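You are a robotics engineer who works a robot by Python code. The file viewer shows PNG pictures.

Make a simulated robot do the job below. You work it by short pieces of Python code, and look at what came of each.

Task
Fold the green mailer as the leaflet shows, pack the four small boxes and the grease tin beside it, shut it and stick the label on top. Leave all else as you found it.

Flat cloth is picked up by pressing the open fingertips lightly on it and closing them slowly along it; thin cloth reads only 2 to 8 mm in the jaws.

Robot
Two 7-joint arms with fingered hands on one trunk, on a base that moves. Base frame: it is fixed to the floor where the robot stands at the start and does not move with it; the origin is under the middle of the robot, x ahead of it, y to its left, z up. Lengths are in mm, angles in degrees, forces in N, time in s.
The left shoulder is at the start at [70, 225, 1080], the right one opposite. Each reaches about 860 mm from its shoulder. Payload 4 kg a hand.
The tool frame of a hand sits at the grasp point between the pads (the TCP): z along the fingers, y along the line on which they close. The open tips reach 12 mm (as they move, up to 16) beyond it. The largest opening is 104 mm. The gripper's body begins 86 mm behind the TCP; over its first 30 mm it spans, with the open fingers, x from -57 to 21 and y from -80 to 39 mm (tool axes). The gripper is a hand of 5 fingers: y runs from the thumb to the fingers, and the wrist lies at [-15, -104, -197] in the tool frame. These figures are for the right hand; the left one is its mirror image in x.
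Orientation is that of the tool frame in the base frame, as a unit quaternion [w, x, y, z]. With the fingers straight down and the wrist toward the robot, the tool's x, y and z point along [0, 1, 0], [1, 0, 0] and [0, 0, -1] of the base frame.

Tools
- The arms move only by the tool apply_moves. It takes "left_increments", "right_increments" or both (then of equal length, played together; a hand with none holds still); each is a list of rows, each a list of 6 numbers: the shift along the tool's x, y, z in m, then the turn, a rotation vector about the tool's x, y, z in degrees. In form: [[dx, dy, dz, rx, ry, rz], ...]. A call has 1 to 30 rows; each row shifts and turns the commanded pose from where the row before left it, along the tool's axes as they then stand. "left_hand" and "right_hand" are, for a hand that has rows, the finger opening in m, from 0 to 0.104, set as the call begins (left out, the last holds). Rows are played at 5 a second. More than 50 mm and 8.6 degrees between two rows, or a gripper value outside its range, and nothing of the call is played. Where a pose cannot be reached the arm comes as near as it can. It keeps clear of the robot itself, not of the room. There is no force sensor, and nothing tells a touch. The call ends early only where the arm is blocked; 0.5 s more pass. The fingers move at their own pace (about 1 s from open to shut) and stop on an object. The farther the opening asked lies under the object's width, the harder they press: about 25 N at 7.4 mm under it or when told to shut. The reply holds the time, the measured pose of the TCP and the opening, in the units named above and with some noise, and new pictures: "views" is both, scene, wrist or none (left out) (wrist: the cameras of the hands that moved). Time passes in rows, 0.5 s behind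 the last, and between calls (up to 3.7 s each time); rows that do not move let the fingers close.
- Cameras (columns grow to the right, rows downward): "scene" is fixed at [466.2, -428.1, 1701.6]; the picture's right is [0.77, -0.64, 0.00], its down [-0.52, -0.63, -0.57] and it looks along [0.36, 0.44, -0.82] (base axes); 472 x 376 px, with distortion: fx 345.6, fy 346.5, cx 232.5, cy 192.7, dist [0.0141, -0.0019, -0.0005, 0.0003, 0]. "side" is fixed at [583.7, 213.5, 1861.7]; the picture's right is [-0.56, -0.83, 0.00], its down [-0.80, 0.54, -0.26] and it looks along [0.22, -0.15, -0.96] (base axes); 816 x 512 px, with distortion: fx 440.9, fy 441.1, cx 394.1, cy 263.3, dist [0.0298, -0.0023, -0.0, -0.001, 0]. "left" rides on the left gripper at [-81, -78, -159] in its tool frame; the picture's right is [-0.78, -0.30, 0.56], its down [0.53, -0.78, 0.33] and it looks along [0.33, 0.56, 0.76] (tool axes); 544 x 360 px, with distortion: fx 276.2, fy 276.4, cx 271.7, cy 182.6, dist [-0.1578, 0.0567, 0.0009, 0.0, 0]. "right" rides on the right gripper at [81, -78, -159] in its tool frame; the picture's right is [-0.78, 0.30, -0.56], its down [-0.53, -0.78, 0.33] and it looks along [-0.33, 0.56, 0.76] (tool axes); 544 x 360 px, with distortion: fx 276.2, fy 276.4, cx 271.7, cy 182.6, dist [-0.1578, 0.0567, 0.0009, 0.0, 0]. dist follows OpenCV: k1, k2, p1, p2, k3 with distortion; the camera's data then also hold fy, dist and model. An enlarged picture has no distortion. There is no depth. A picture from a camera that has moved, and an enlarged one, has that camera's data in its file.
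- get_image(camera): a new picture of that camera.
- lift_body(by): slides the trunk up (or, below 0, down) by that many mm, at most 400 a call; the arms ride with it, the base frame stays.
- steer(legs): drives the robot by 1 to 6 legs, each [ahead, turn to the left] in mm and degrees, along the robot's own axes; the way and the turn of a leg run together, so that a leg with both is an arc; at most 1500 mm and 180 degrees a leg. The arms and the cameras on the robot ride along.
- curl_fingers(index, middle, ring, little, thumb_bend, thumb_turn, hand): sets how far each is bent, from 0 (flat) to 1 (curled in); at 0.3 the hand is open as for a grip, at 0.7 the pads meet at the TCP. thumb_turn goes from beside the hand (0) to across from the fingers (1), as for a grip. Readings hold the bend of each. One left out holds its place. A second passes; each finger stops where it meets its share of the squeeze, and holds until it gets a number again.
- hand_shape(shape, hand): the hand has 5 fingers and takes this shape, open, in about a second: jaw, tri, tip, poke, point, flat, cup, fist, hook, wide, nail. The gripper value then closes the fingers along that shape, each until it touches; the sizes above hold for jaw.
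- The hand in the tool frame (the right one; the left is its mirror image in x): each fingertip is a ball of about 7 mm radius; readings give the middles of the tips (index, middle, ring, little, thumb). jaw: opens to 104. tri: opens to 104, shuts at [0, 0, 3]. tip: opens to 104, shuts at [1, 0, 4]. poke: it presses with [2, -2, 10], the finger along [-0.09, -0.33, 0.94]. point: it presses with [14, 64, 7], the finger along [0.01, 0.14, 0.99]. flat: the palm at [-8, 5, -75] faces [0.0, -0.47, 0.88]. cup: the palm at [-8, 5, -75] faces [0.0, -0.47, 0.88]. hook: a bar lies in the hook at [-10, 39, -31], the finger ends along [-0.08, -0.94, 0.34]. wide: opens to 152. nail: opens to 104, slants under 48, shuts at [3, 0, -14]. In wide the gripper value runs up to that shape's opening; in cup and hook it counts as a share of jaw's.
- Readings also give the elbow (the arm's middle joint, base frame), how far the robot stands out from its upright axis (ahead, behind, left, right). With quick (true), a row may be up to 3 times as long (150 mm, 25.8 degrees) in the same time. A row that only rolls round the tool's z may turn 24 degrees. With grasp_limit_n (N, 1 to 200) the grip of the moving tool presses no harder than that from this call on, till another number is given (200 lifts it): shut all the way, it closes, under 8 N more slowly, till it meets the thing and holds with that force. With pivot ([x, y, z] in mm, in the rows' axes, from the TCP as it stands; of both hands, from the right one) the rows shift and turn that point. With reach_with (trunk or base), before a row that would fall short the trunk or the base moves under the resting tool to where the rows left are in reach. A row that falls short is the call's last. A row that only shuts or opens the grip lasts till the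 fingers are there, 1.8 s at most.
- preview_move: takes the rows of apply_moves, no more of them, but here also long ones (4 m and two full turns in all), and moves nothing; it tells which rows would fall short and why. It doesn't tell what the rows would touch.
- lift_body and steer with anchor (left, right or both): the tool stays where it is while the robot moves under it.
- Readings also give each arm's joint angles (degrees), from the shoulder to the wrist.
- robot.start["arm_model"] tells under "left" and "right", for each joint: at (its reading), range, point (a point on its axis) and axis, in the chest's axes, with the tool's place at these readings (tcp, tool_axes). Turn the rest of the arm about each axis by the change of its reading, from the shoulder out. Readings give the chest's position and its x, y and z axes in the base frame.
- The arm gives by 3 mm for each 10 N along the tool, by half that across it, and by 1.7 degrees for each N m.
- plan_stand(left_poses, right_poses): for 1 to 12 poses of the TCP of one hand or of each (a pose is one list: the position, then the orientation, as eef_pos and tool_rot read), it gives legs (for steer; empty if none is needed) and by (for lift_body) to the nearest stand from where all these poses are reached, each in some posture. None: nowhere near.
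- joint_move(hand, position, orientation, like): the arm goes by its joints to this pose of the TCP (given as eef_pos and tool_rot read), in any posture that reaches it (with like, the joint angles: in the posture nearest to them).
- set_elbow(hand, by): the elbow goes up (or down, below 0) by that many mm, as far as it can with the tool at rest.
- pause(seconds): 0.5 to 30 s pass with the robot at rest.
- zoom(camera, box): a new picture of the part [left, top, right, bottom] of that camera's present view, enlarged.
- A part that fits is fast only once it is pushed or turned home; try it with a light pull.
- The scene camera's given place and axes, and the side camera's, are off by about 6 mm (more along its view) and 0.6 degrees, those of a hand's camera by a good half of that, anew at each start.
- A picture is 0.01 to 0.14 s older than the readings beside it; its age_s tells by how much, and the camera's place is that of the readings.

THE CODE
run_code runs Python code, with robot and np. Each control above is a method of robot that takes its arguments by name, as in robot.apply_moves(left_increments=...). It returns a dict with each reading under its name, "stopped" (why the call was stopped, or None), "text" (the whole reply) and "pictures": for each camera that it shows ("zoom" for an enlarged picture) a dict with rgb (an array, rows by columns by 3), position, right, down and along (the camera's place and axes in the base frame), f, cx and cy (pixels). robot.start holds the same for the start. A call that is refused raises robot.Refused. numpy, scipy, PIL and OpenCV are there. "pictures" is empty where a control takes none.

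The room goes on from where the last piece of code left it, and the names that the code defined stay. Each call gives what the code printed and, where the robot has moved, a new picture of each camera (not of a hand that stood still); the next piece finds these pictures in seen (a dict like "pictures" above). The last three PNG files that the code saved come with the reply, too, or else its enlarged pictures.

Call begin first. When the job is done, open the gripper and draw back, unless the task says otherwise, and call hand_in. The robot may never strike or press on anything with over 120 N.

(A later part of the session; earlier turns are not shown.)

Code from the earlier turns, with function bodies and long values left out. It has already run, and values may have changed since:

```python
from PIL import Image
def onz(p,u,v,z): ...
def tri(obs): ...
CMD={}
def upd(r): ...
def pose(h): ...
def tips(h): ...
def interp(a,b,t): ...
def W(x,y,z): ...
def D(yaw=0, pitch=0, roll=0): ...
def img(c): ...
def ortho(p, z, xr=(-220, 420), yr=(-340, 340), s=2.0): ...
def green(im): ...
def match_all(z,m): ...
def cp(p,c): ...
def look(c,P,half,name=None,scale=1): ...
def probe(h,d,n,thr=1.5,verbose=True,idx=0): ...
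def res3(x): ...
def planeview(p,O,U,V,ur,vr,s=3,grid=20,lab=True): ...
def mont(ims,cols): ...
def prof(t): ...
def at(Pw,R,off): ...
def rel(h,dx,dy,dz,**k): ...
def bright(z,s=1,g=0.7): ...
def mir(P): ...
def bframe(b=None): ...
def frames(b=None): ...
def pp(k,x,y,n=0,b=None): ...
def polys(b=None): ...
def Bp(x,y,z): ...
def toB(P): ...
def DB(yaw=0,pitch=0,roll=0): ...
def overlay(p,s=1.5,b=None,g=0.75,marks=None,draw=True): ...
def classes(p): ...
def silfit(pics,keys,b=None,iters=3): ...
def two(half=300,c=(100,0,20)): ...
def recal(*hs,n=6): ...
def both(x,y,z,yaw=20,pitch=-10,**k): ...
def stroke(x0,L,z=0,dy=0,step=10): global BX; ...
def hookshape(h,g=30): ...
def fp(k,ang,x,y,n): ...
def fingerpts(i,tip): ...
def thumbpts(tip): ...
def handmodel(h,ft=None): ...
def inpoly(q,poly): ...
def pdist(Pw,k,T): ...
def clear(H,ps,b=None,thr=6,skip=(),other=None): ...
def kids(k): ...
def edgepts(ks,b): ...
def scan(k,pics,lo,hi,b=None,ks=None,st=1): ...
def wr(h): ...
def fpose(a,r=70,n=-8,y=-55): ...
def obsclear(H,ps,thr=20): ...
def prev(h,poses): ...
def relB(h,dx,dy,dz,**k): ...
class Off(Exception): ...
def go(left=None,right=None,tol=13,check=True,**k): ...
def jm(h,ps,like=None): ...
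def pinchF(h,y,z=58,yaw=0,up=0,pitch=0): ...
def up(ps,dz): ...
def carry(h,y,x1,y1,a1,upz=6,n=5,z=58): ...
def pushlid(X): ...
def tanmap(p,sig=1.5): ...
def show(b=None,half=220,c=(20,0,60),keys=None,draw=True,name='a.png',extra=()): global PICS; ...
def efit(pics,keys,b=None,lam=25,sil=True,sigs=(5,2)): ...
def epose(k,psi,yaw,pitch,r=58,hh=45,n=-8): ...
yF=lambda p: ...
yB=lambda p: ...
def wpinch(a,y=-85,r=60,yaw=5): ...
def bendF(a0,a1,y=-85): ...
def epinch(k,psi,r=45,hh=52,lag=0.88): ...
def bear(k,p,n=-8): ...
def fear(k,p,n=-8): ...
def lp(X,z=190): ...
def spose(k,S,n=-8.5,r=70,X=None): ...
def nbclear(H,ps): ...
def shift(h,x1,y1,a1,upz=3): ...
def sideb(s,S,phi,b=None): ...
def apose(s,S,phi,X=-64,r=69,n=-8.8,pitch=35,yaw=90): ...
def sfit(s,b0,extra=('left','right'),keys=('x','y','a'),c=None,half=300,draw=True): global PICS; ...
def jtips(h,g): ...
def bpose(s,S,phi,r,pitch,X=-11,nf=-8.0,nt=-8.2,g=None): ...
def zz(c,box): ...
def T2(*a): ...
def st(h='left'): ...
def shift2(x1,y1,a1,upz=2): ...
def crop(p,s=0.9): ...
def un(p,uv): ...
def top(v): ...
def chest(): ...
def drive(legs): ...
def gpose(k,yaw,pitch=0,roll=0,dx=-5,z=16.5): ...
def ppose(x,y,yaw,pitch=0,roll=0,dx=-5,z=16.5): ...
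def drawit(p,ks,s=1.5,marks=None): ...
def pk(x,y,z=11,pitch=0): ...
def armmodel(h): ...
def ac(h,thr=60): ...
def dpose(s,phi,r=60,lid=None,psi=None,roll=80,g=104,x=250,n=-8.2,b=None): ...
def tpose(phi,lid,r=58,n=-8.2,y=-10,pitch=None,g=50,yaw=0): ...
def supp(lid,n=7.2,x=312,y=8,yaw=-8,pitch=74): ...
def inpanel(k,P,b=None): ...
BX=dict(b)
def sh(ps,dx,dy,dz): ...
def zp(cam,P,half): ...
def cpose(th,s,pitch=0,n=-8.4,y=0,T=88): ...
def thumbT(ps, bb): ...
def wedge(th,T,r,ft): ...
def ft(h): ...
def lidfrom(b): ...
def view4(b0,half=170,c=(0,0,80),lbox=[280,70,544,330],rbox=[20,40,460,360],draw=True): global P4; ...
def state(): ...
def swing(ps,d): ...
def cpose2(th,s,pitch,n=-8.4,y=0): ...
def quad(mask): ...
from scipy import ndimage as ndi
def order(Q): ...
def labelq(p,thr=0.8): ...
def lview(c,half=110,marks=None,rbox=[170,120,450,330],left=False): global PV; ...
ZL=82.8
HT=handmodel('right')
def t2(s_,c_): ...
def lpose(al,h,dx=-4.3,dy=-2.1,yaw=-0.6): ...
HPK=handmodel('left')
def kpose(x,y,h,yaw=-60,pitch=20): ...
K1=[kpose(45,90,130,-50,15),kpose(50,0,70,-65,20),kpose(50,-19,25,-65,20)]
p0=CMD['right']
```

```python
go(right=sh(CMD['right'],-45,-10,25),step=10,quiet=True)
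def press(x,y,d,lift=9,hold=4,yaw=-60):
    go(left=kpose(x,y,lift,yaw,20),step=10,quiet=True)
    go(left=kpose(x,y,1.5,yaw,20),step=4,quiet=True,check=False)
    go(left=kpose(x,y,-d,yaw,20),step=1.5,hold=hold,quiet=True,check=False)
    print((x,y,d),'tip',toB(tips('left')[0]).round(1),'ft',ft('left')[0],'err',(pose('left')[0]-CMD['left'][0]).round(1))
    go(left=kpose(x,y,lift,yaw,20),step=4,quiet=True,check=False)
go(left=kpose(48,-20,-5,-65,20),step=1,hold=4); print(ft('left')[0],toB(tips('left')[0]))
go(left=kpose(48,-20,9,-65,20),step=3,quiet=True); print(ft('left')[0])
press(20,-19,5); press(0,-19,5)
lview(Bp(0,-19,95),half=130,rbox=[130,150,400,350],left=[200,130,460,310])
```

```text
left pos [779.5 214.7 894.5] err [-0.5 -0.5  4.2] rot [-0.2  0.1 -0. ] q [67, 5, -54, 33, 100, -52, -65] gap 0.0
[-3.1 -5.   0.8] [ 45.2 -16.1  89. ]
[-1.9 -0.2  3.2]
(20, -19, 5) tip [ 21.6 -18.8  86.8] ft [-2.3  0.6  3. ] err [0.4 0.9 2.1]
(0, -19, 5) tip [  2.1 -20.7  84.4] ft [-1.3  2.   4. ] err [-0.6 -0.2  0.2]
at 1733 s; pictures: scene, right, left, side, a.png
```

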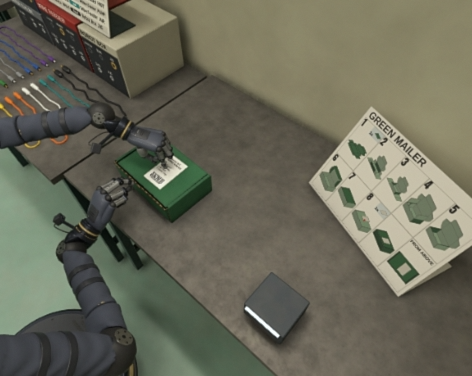

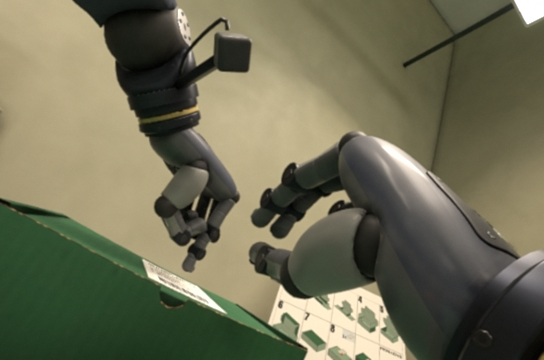

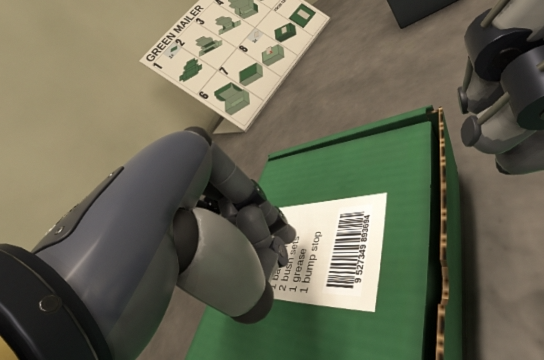

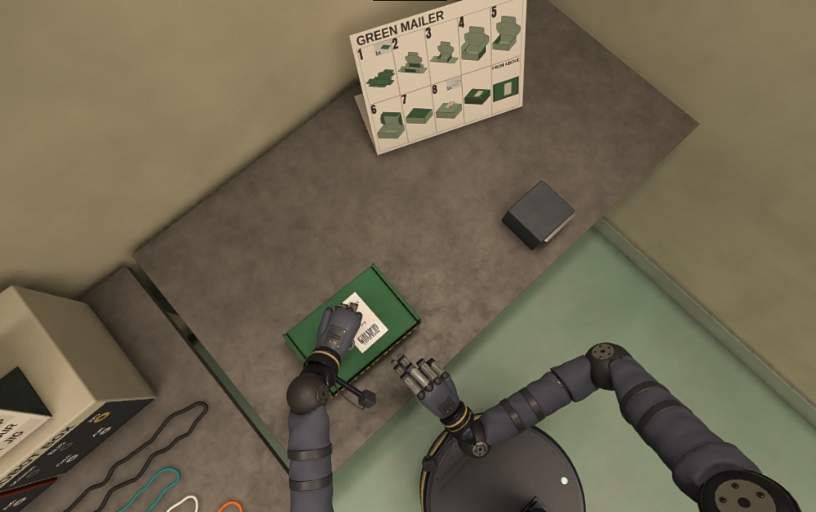

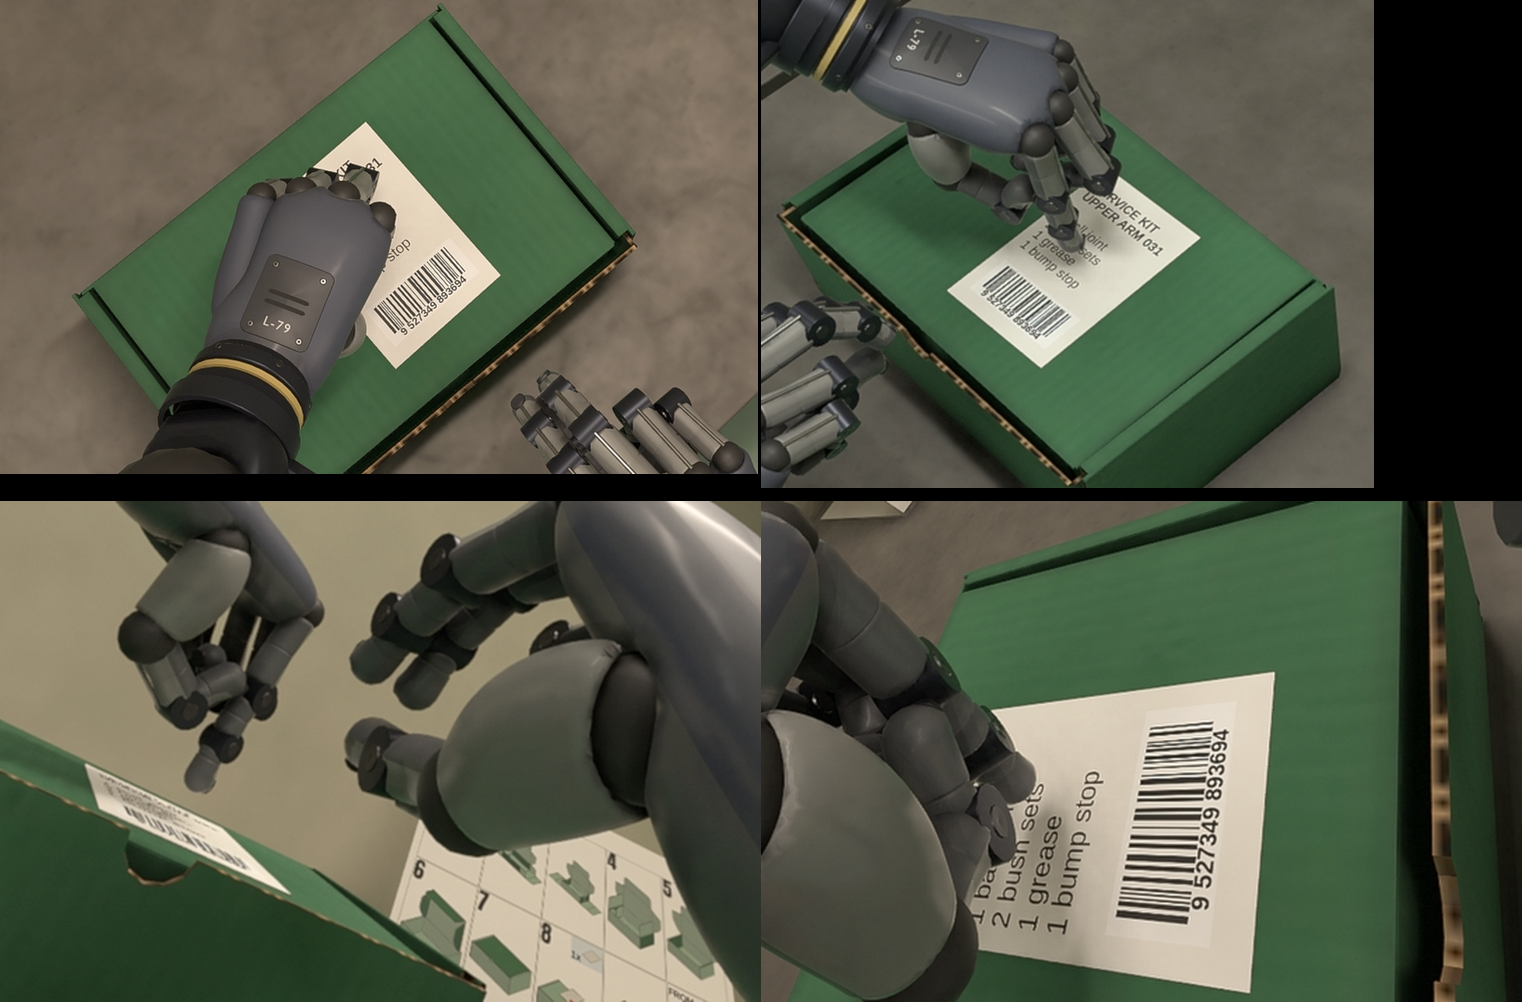

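```python
for nm,s_,c_ in(('FR',(365,123),(1200,238)),('NR',(500,275),(1041,368)),('NL',(396,368),(947,291))):
    X,r=t2(s_,c_); print(nm,toB(X).round(1),np.round(r,1))
def press2(x,y,d0,dmax,yaw=-60,need=3.0):
    go(left=kpose(x,y,7,yaw,20),step=10,quiet=True)
    d=d0; go(left=kpose(x,y,-d,yaw,20),step=3,quiet=True,check=False); log=[]
    while True:
        tz=toB(tips('left')[0])[2]; intf=tz-(ZL+7-d); log.append((d,round(float(tz),1)))
        if intf>=need or d>=dmax: break
        d+=1.5; go(left=kpose(x,y,-d,yaw,20),step=2,hold=1,quiet=True,check=False)
    go(left=CMD['left'],hold=3,quiet=True,check=False)
    print((x,y),log,'ft',ft('left')[0],'err',(pose('left')[0]-CMD['left'][0]).round(1))
    go(left=kpose(x,y,7,yaw,20),step=4,quiet=True,check=False)
press2(0,-19,4,10)
press2(-40,-19,6,13)
lview(Bp(0,-19,95),half=130,rbox=[130,150,400,350],left=[200,130,460,310])
```

```text
FR [ 59.  -53.3  80.5] [0.4 0.4]
NR [-54.5 -57.1  77.9] [0.3 0.3]
NL [-56.9  18.1  78. ] [0.1 0.1]
(0, -19) [(4, 85.4), (5.5, 85.9), (7.0, 86.0)] ft [-1.9  0.   2.8] err [ 0.7 -0.2  2.2]
(-40, -19) [(6, 83.7), (7.5, 84.4), (9.0, 84.7)] ft [-2.1  2.1  3.1] err [ 0.8 -0.5  3.4]
at 1744 s; pictures: scene, left, side, a.png
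```

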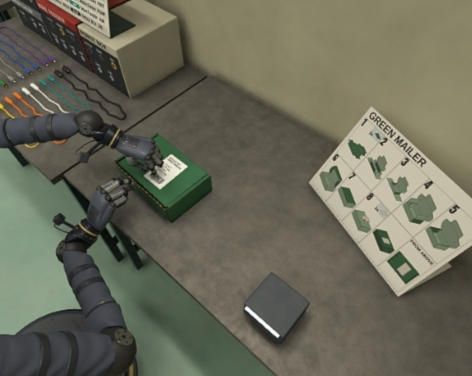

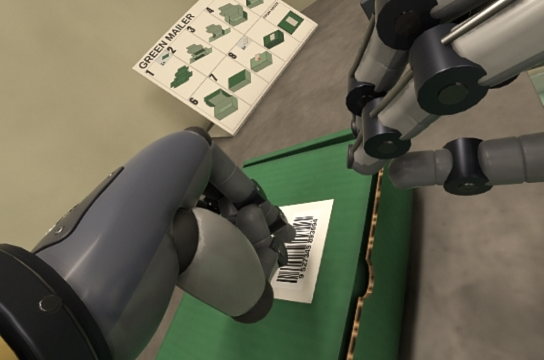

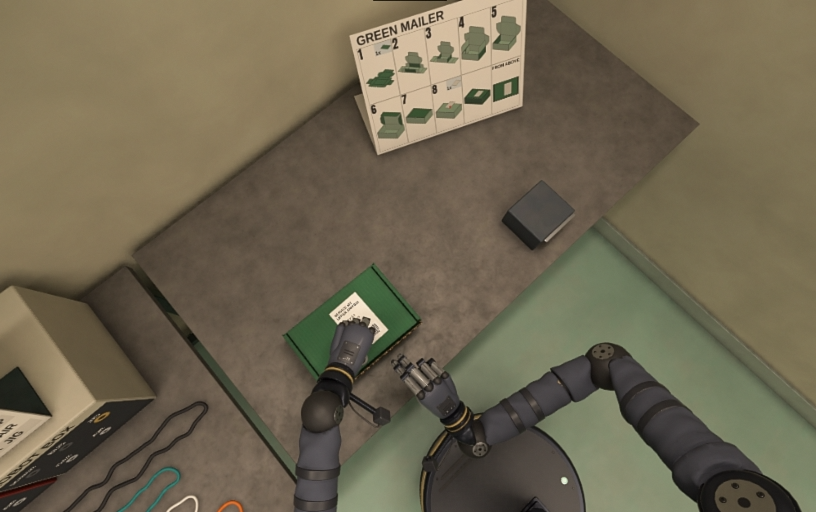

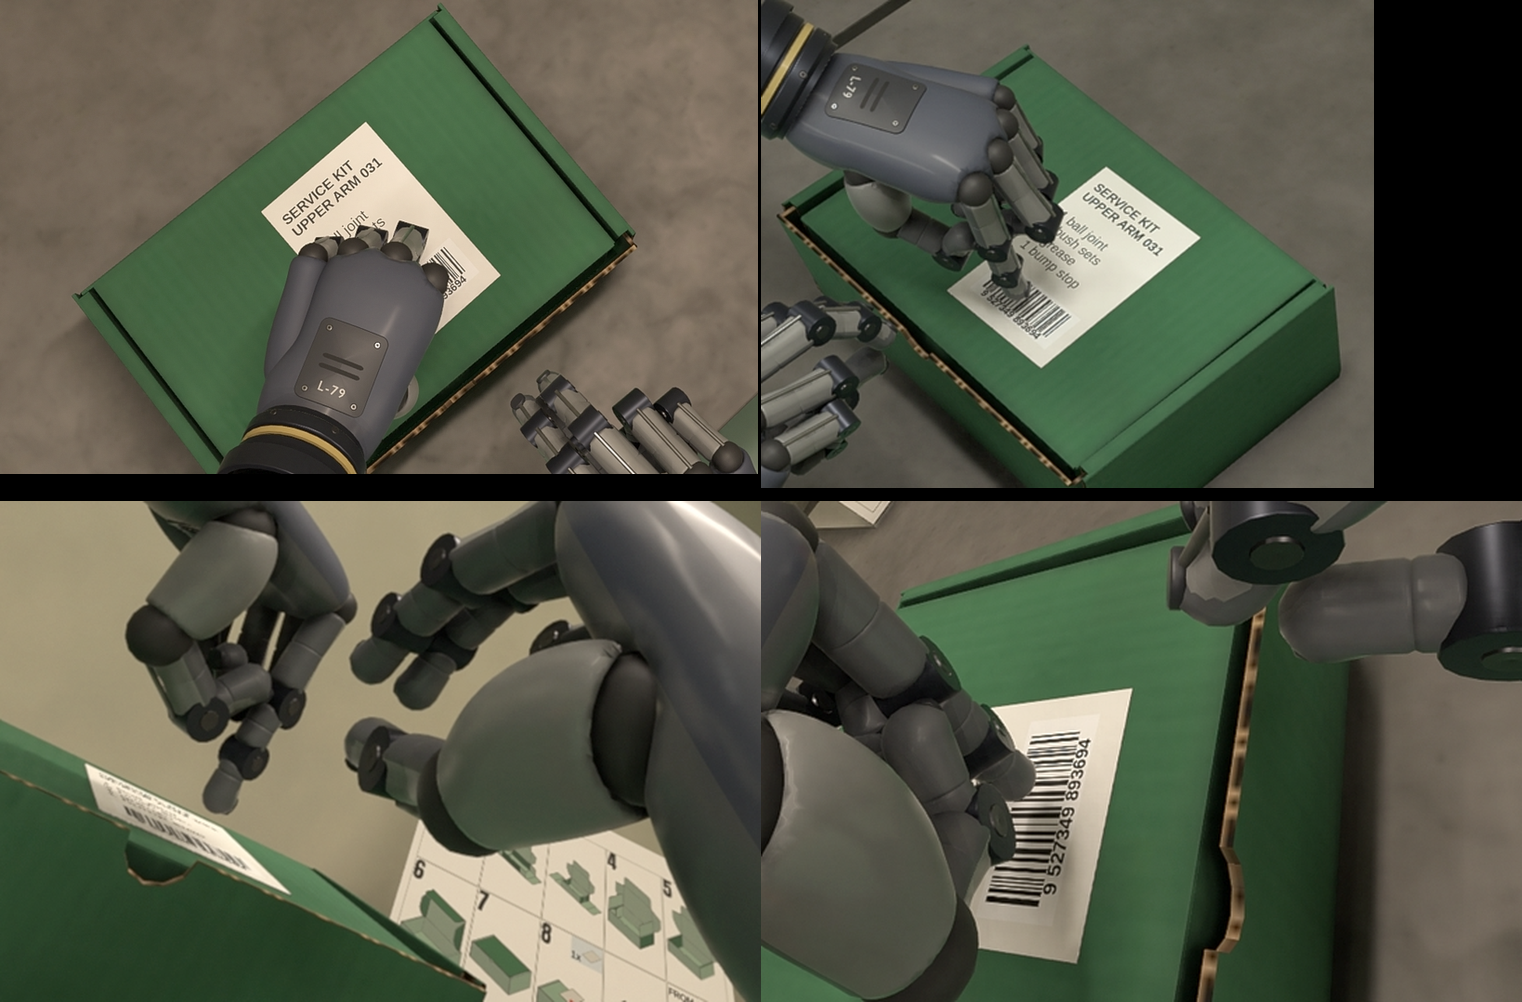

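```python
go(right=[sh(CMD['right'],-30,-60,20),(W(-150,-260,1000),D(0,70))],step=20); 
press2(-42,-43,6,11); press2(-42,6,6,11); press2(44,8,3,8,need=3.5); press2(45,-41,3,8,need=3.5)
def labelpose():
    global PV
    PV=[look('side',Bp(0,-19,82),130),look('scene',Bp(0,-19,82),130)]
    out=[]
    for p in PV:
        im=p['rgb'].astype(float); m=(im.min(2)>125); m=ndi.binary_fill_holes(m); m=ndi.binary_opening(m,iterations=4); Q=quad(m)
        out.append(Q)
    A_=[toB(onz(PV[0],u,v,803+80)) for u,v in out[0]]; B_=[toB(onz(PV[1],u,v,803+80)) for u,v in out[1]]
    Cn=[]
    for i,a_ in enumerate(A_):
        j=np.argmin([np.linalg.norm(a_-b_) for b_ in B_]); X,r=tri([(PV[0],*out[0][i]),(PV[1],*out[1][j])]); Cn.append(toB(X))
    Cn=np.array(Cn); print(Cn.round(1),Cn.mean(0).round(1)); return Cn
go(left=kpose(20,60,90,-55,20),step=15); go(left=kpose(0,170,130,-45,15),step=20)
C0=labelpose(); mont([bright(PV[0],1,.85),bright(PV[1],1.35,.85)],2).save('a.png')
```

```text
right pos [ 590.1  -47.7 1001.6] err [-1.5  0.4  1.6] rot [-0.1 -0.   0.1] q [34, 69, -80, 130, 112, 74, -65] gap 8.1
(-42, -43) [(6, 85.2), (7.5, 84.8), (9.0, 84.9)] ft [-1.6 -0.2  2.7] err [-0.8 -0.5  4.1]
(-42, 6) [(6, 84.8), (7.5, 82.3), (9.0, 83.2), (10.5, 84.2)] ft [-2.1  3.5  2.9] err [-0.4 -0.2  5.7]
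(44, 8) [(3, 87.4), (4.5, 87.3), (6.0, 85.8), (7.5, 85.3), (9.0, 85.4)] ft [-2.   0.2  3.6] err [-1.5 -0.4  5.4]
(45, -41) [(3, 87.9), (4.5, 87.7), (6.0, 87.6)] ft [-2.5  2.9  3.6] err [ 0.9 -0.1  3.9]
left pos [742.7 290.5 985.7] err [-0.5 -1.5  0.4] rot [-0.   0.2  0.3] q [68, 28, -59, 68, 91, -49, -32] gap 0.0
left pos [ 709.7  399.1 1025.5] err [-1.5 -0.3  0.2] rot [0.  0.1 0. ] q [71, 42, -58, 78, 88, -55, -20] gap 0.0
[[ 58.8 -53.9  81.7]
 [-54.7 -57.3  78.5]
 [-57.   18.3  78.5]
 [ 56.6  21.6  81.5]] [  0.9 -17.8  80. ]
at 1778 s; pictures: scene, right, left, side, a.png
```

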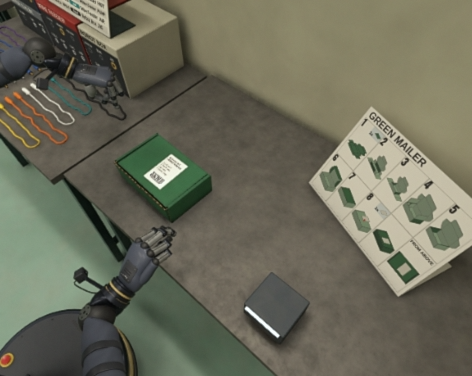

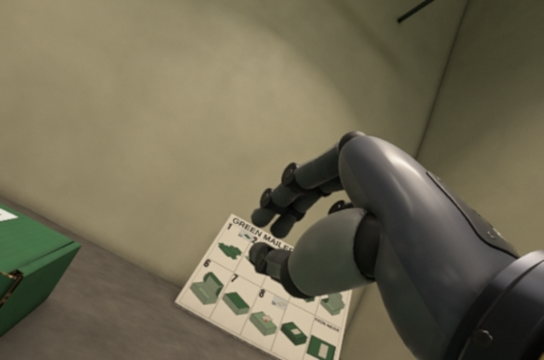

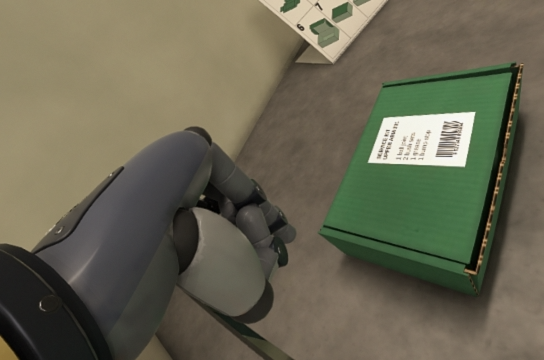

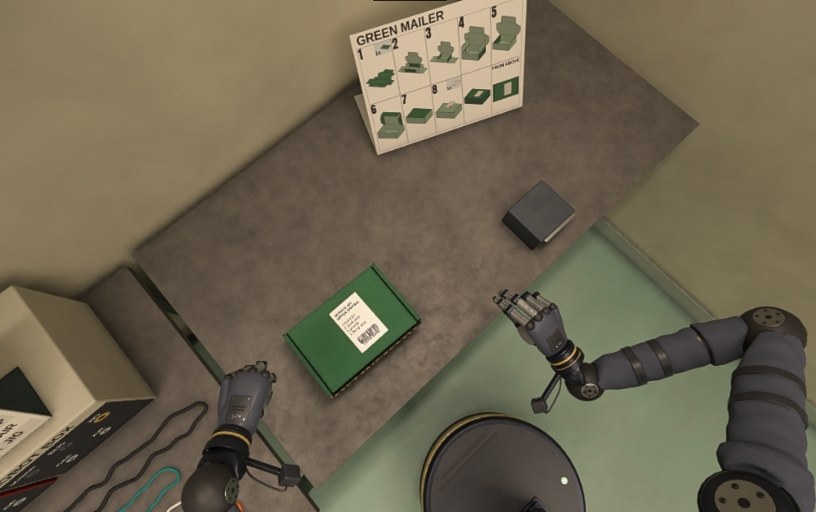

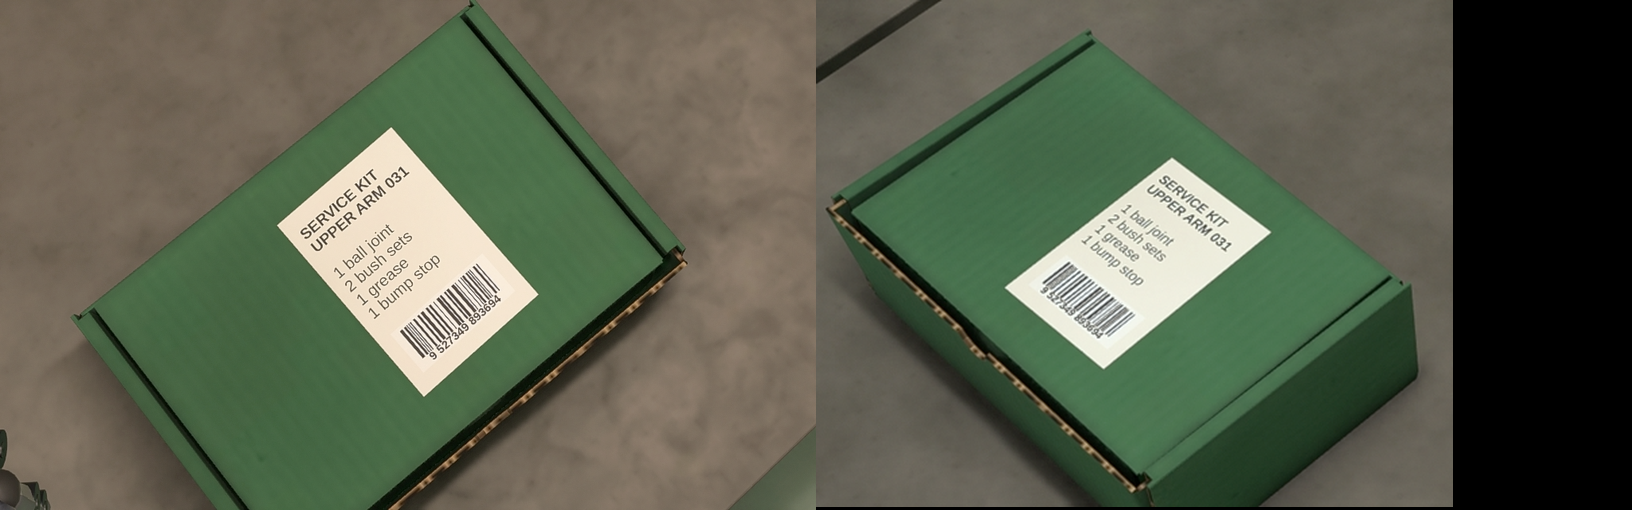

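```python
go(left=[kpose(0,60,70,-55,20),kpose(0,-12,7,-60,20)],step=15,quiet=True)
go(left=kpose(0,-12,-6,-60,20),step=2.5,hold=1,quiet=True,check=False); t0=toB(tips('left')[0]); print(t0.round(1),ft('left')[0])
go(left=kpose(0,-28,-6,-60,20),step=2,hold=1,quiet=True,check=False); t1=toB(tips('left')[0]); print(t1.round(1),ft('left')[0],(pose('left')[0]-CMD['left'][0]).round(1))
go(left=kpose(0,-28,10,-60,20),step=3,quiet=True,check=False)
go(left=[kpose(20,60,90,-55,20),kpose(0,170,130,-45,15)],step=18,quiet=True)
old=PV; C1=labelpose()
d=np.abs(old[0]['rgb'].astype(int)-PV[0]['rgb'].astype(int)).max(2)
mont([bright(PV[0],1,.85),Image.fromarray(np.clip(d*4,0,255).astype('uint8')).convert('RGB')],2).save('a.png')
```

```text
[  0.8 -12.5  86.7] [-2.1  0.1  3.1]
[  1.5 -29.   84.4] [-1.9  0.8  3.5] [-0.1 -0.2  1.1]
[[ 58.8 -53.9  81.7]
 [-54.7 -57.3  78.5]
 [-57.   18.3  78.5]
 [ 56.6  21.6  81.6]] [  0.9 -17.8  80. ]
at 1790 s; pictures: scene, left, side, a.png
```

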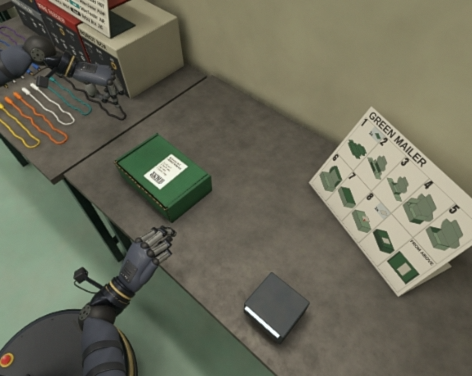

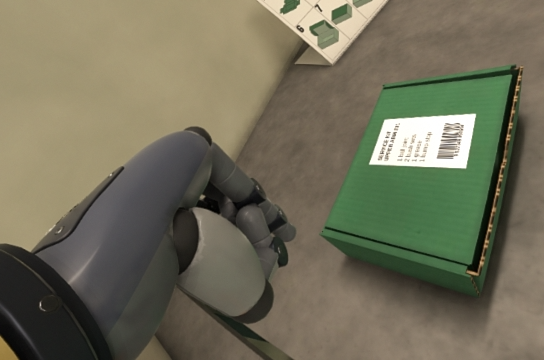

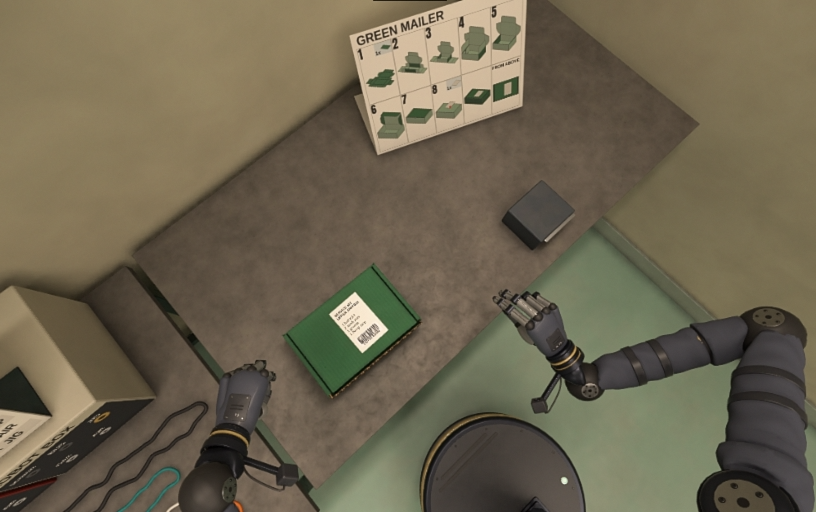

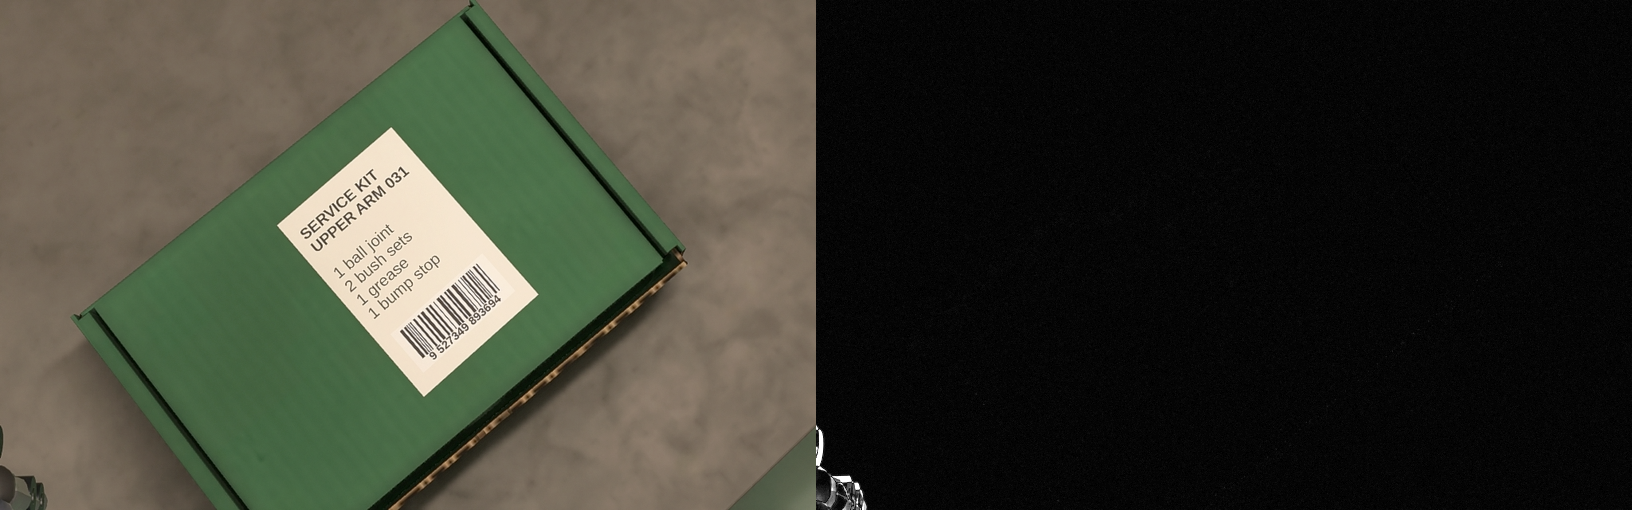

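```python
go(left=(W(-110,240,1110),D(-35,15)),right=(W(-170,-300,1040),D(0,68)),step=18)
upd(robot.hand_shape(shape='jaw',hand='left')); upd(robot.hand_shape(shape='jaw',hand='right'))
go(lg=104,rg=104,lim=200,hold=3)
upd(robot.pause(seconds=10))
C2=labelpose()
s0=robot.start['pictures']; print(s0.keys())
ims=[]
for c in('side','scene'):
    a_=s0[c]['rgb'] if c in s0 else None; b_=img(c)['rgb']
    if a_ is not None: ims+= [Image.fromarray(a_),Image.fromarray(b_)]
mont(ims,2).save('b.png')
mont([bright(look('side',Bp(0,0,60),160),1,.85),bright(look('scene',Bp(0,0,50),160),1.35,.85)],2).save('a.png')
```

```text
left pos [ 557.7  451.1 1112.7] err [-0.4 -1.3  2.7] rot [-0.2  0.1  0.2] q [72, 70, -53, 114, 85, -59, 8] gap 0.0
right pos [ 576.7  -91.4 1041.4] err [-0.9 -0.8  1.4] rot [ 0.  -0.   0.1] q [37, 82, -79, 138, 117, 71, -60] gap 8.1
left pos [ 558.4  452.5 1112.7] err [0.3 0.1 2.7] rot [-0.1  0.1  0.3] q [72, 70, -53, 114, 85, -59, 8] gap 103.1
right pos [ 577.1  -91.3 1041. ] err [-0.5 -0.7  1. ] rot [ 0.  -0.   0.1] q [37, 82, -79, 138, 117, 71, -60] gap 98.2
[[ 58.8 -53.9  81.7]
 [-54.7 -57.3  78.5]
 [-57.   18.3  78.5]
 [ 56.5  21.7  81.6]] [  0.9 -17.8  80.1]
dict_keys(['scene', 'right', 'left', 'side'])
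at 1805 s; pictures: scene, right, left, side, b.png, a.png
```

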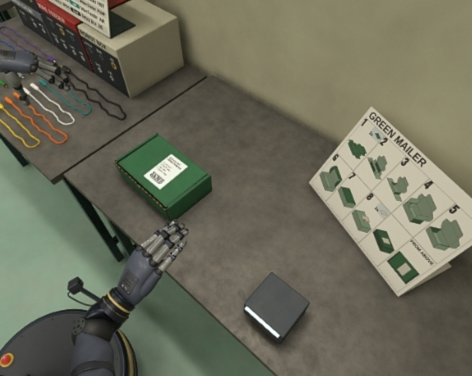

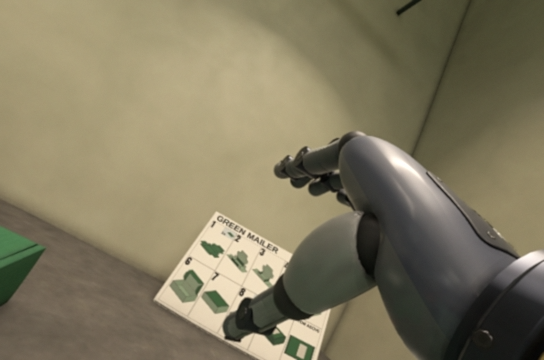

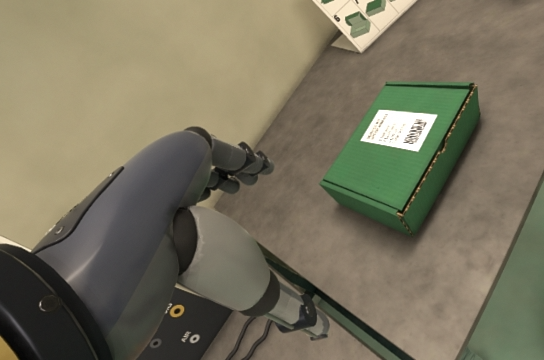

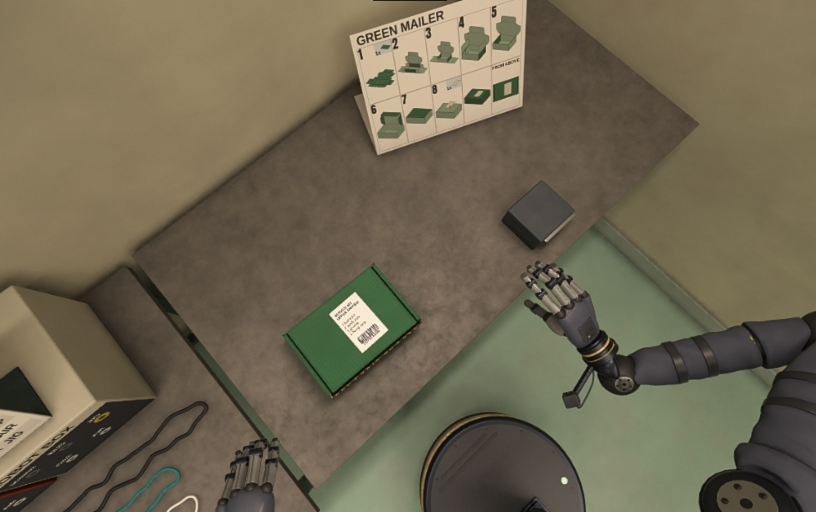

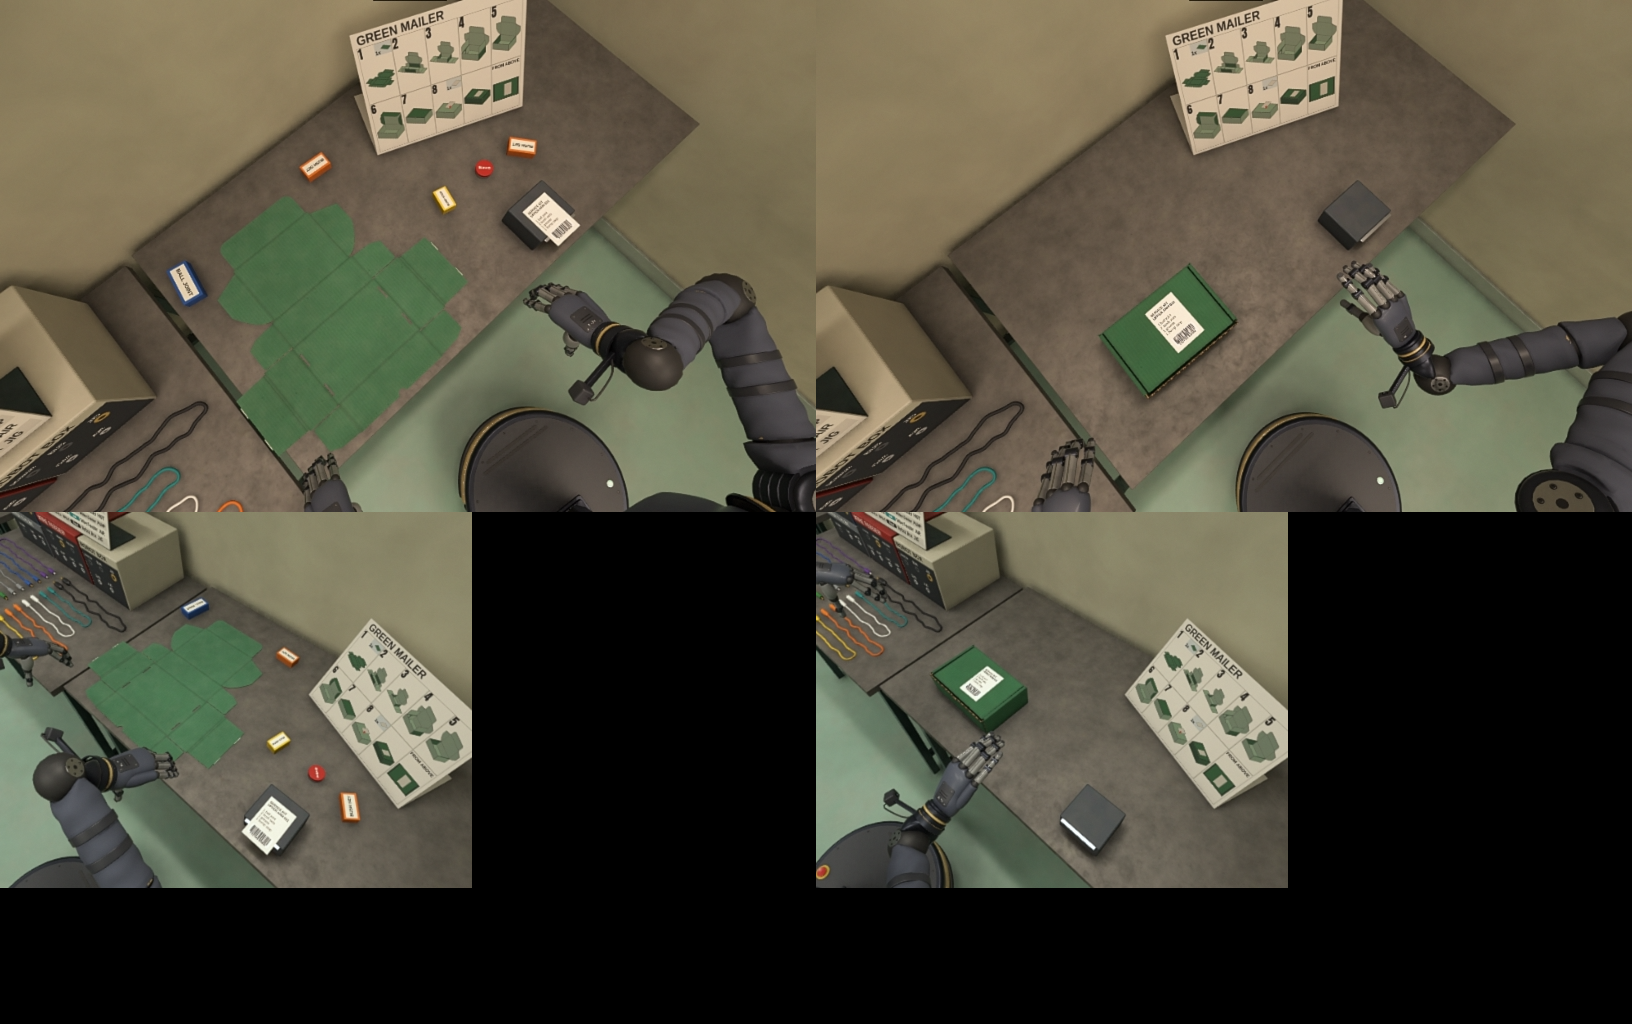

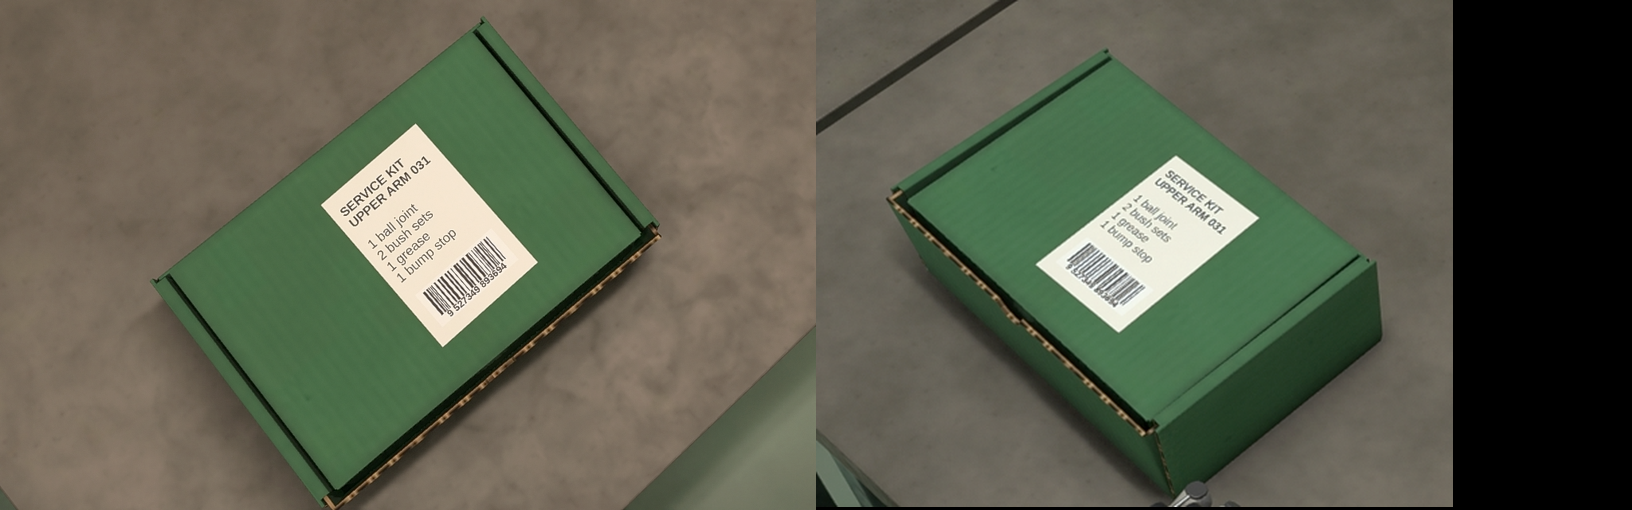

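Request:
hand_in()

```text
Handed in.
```

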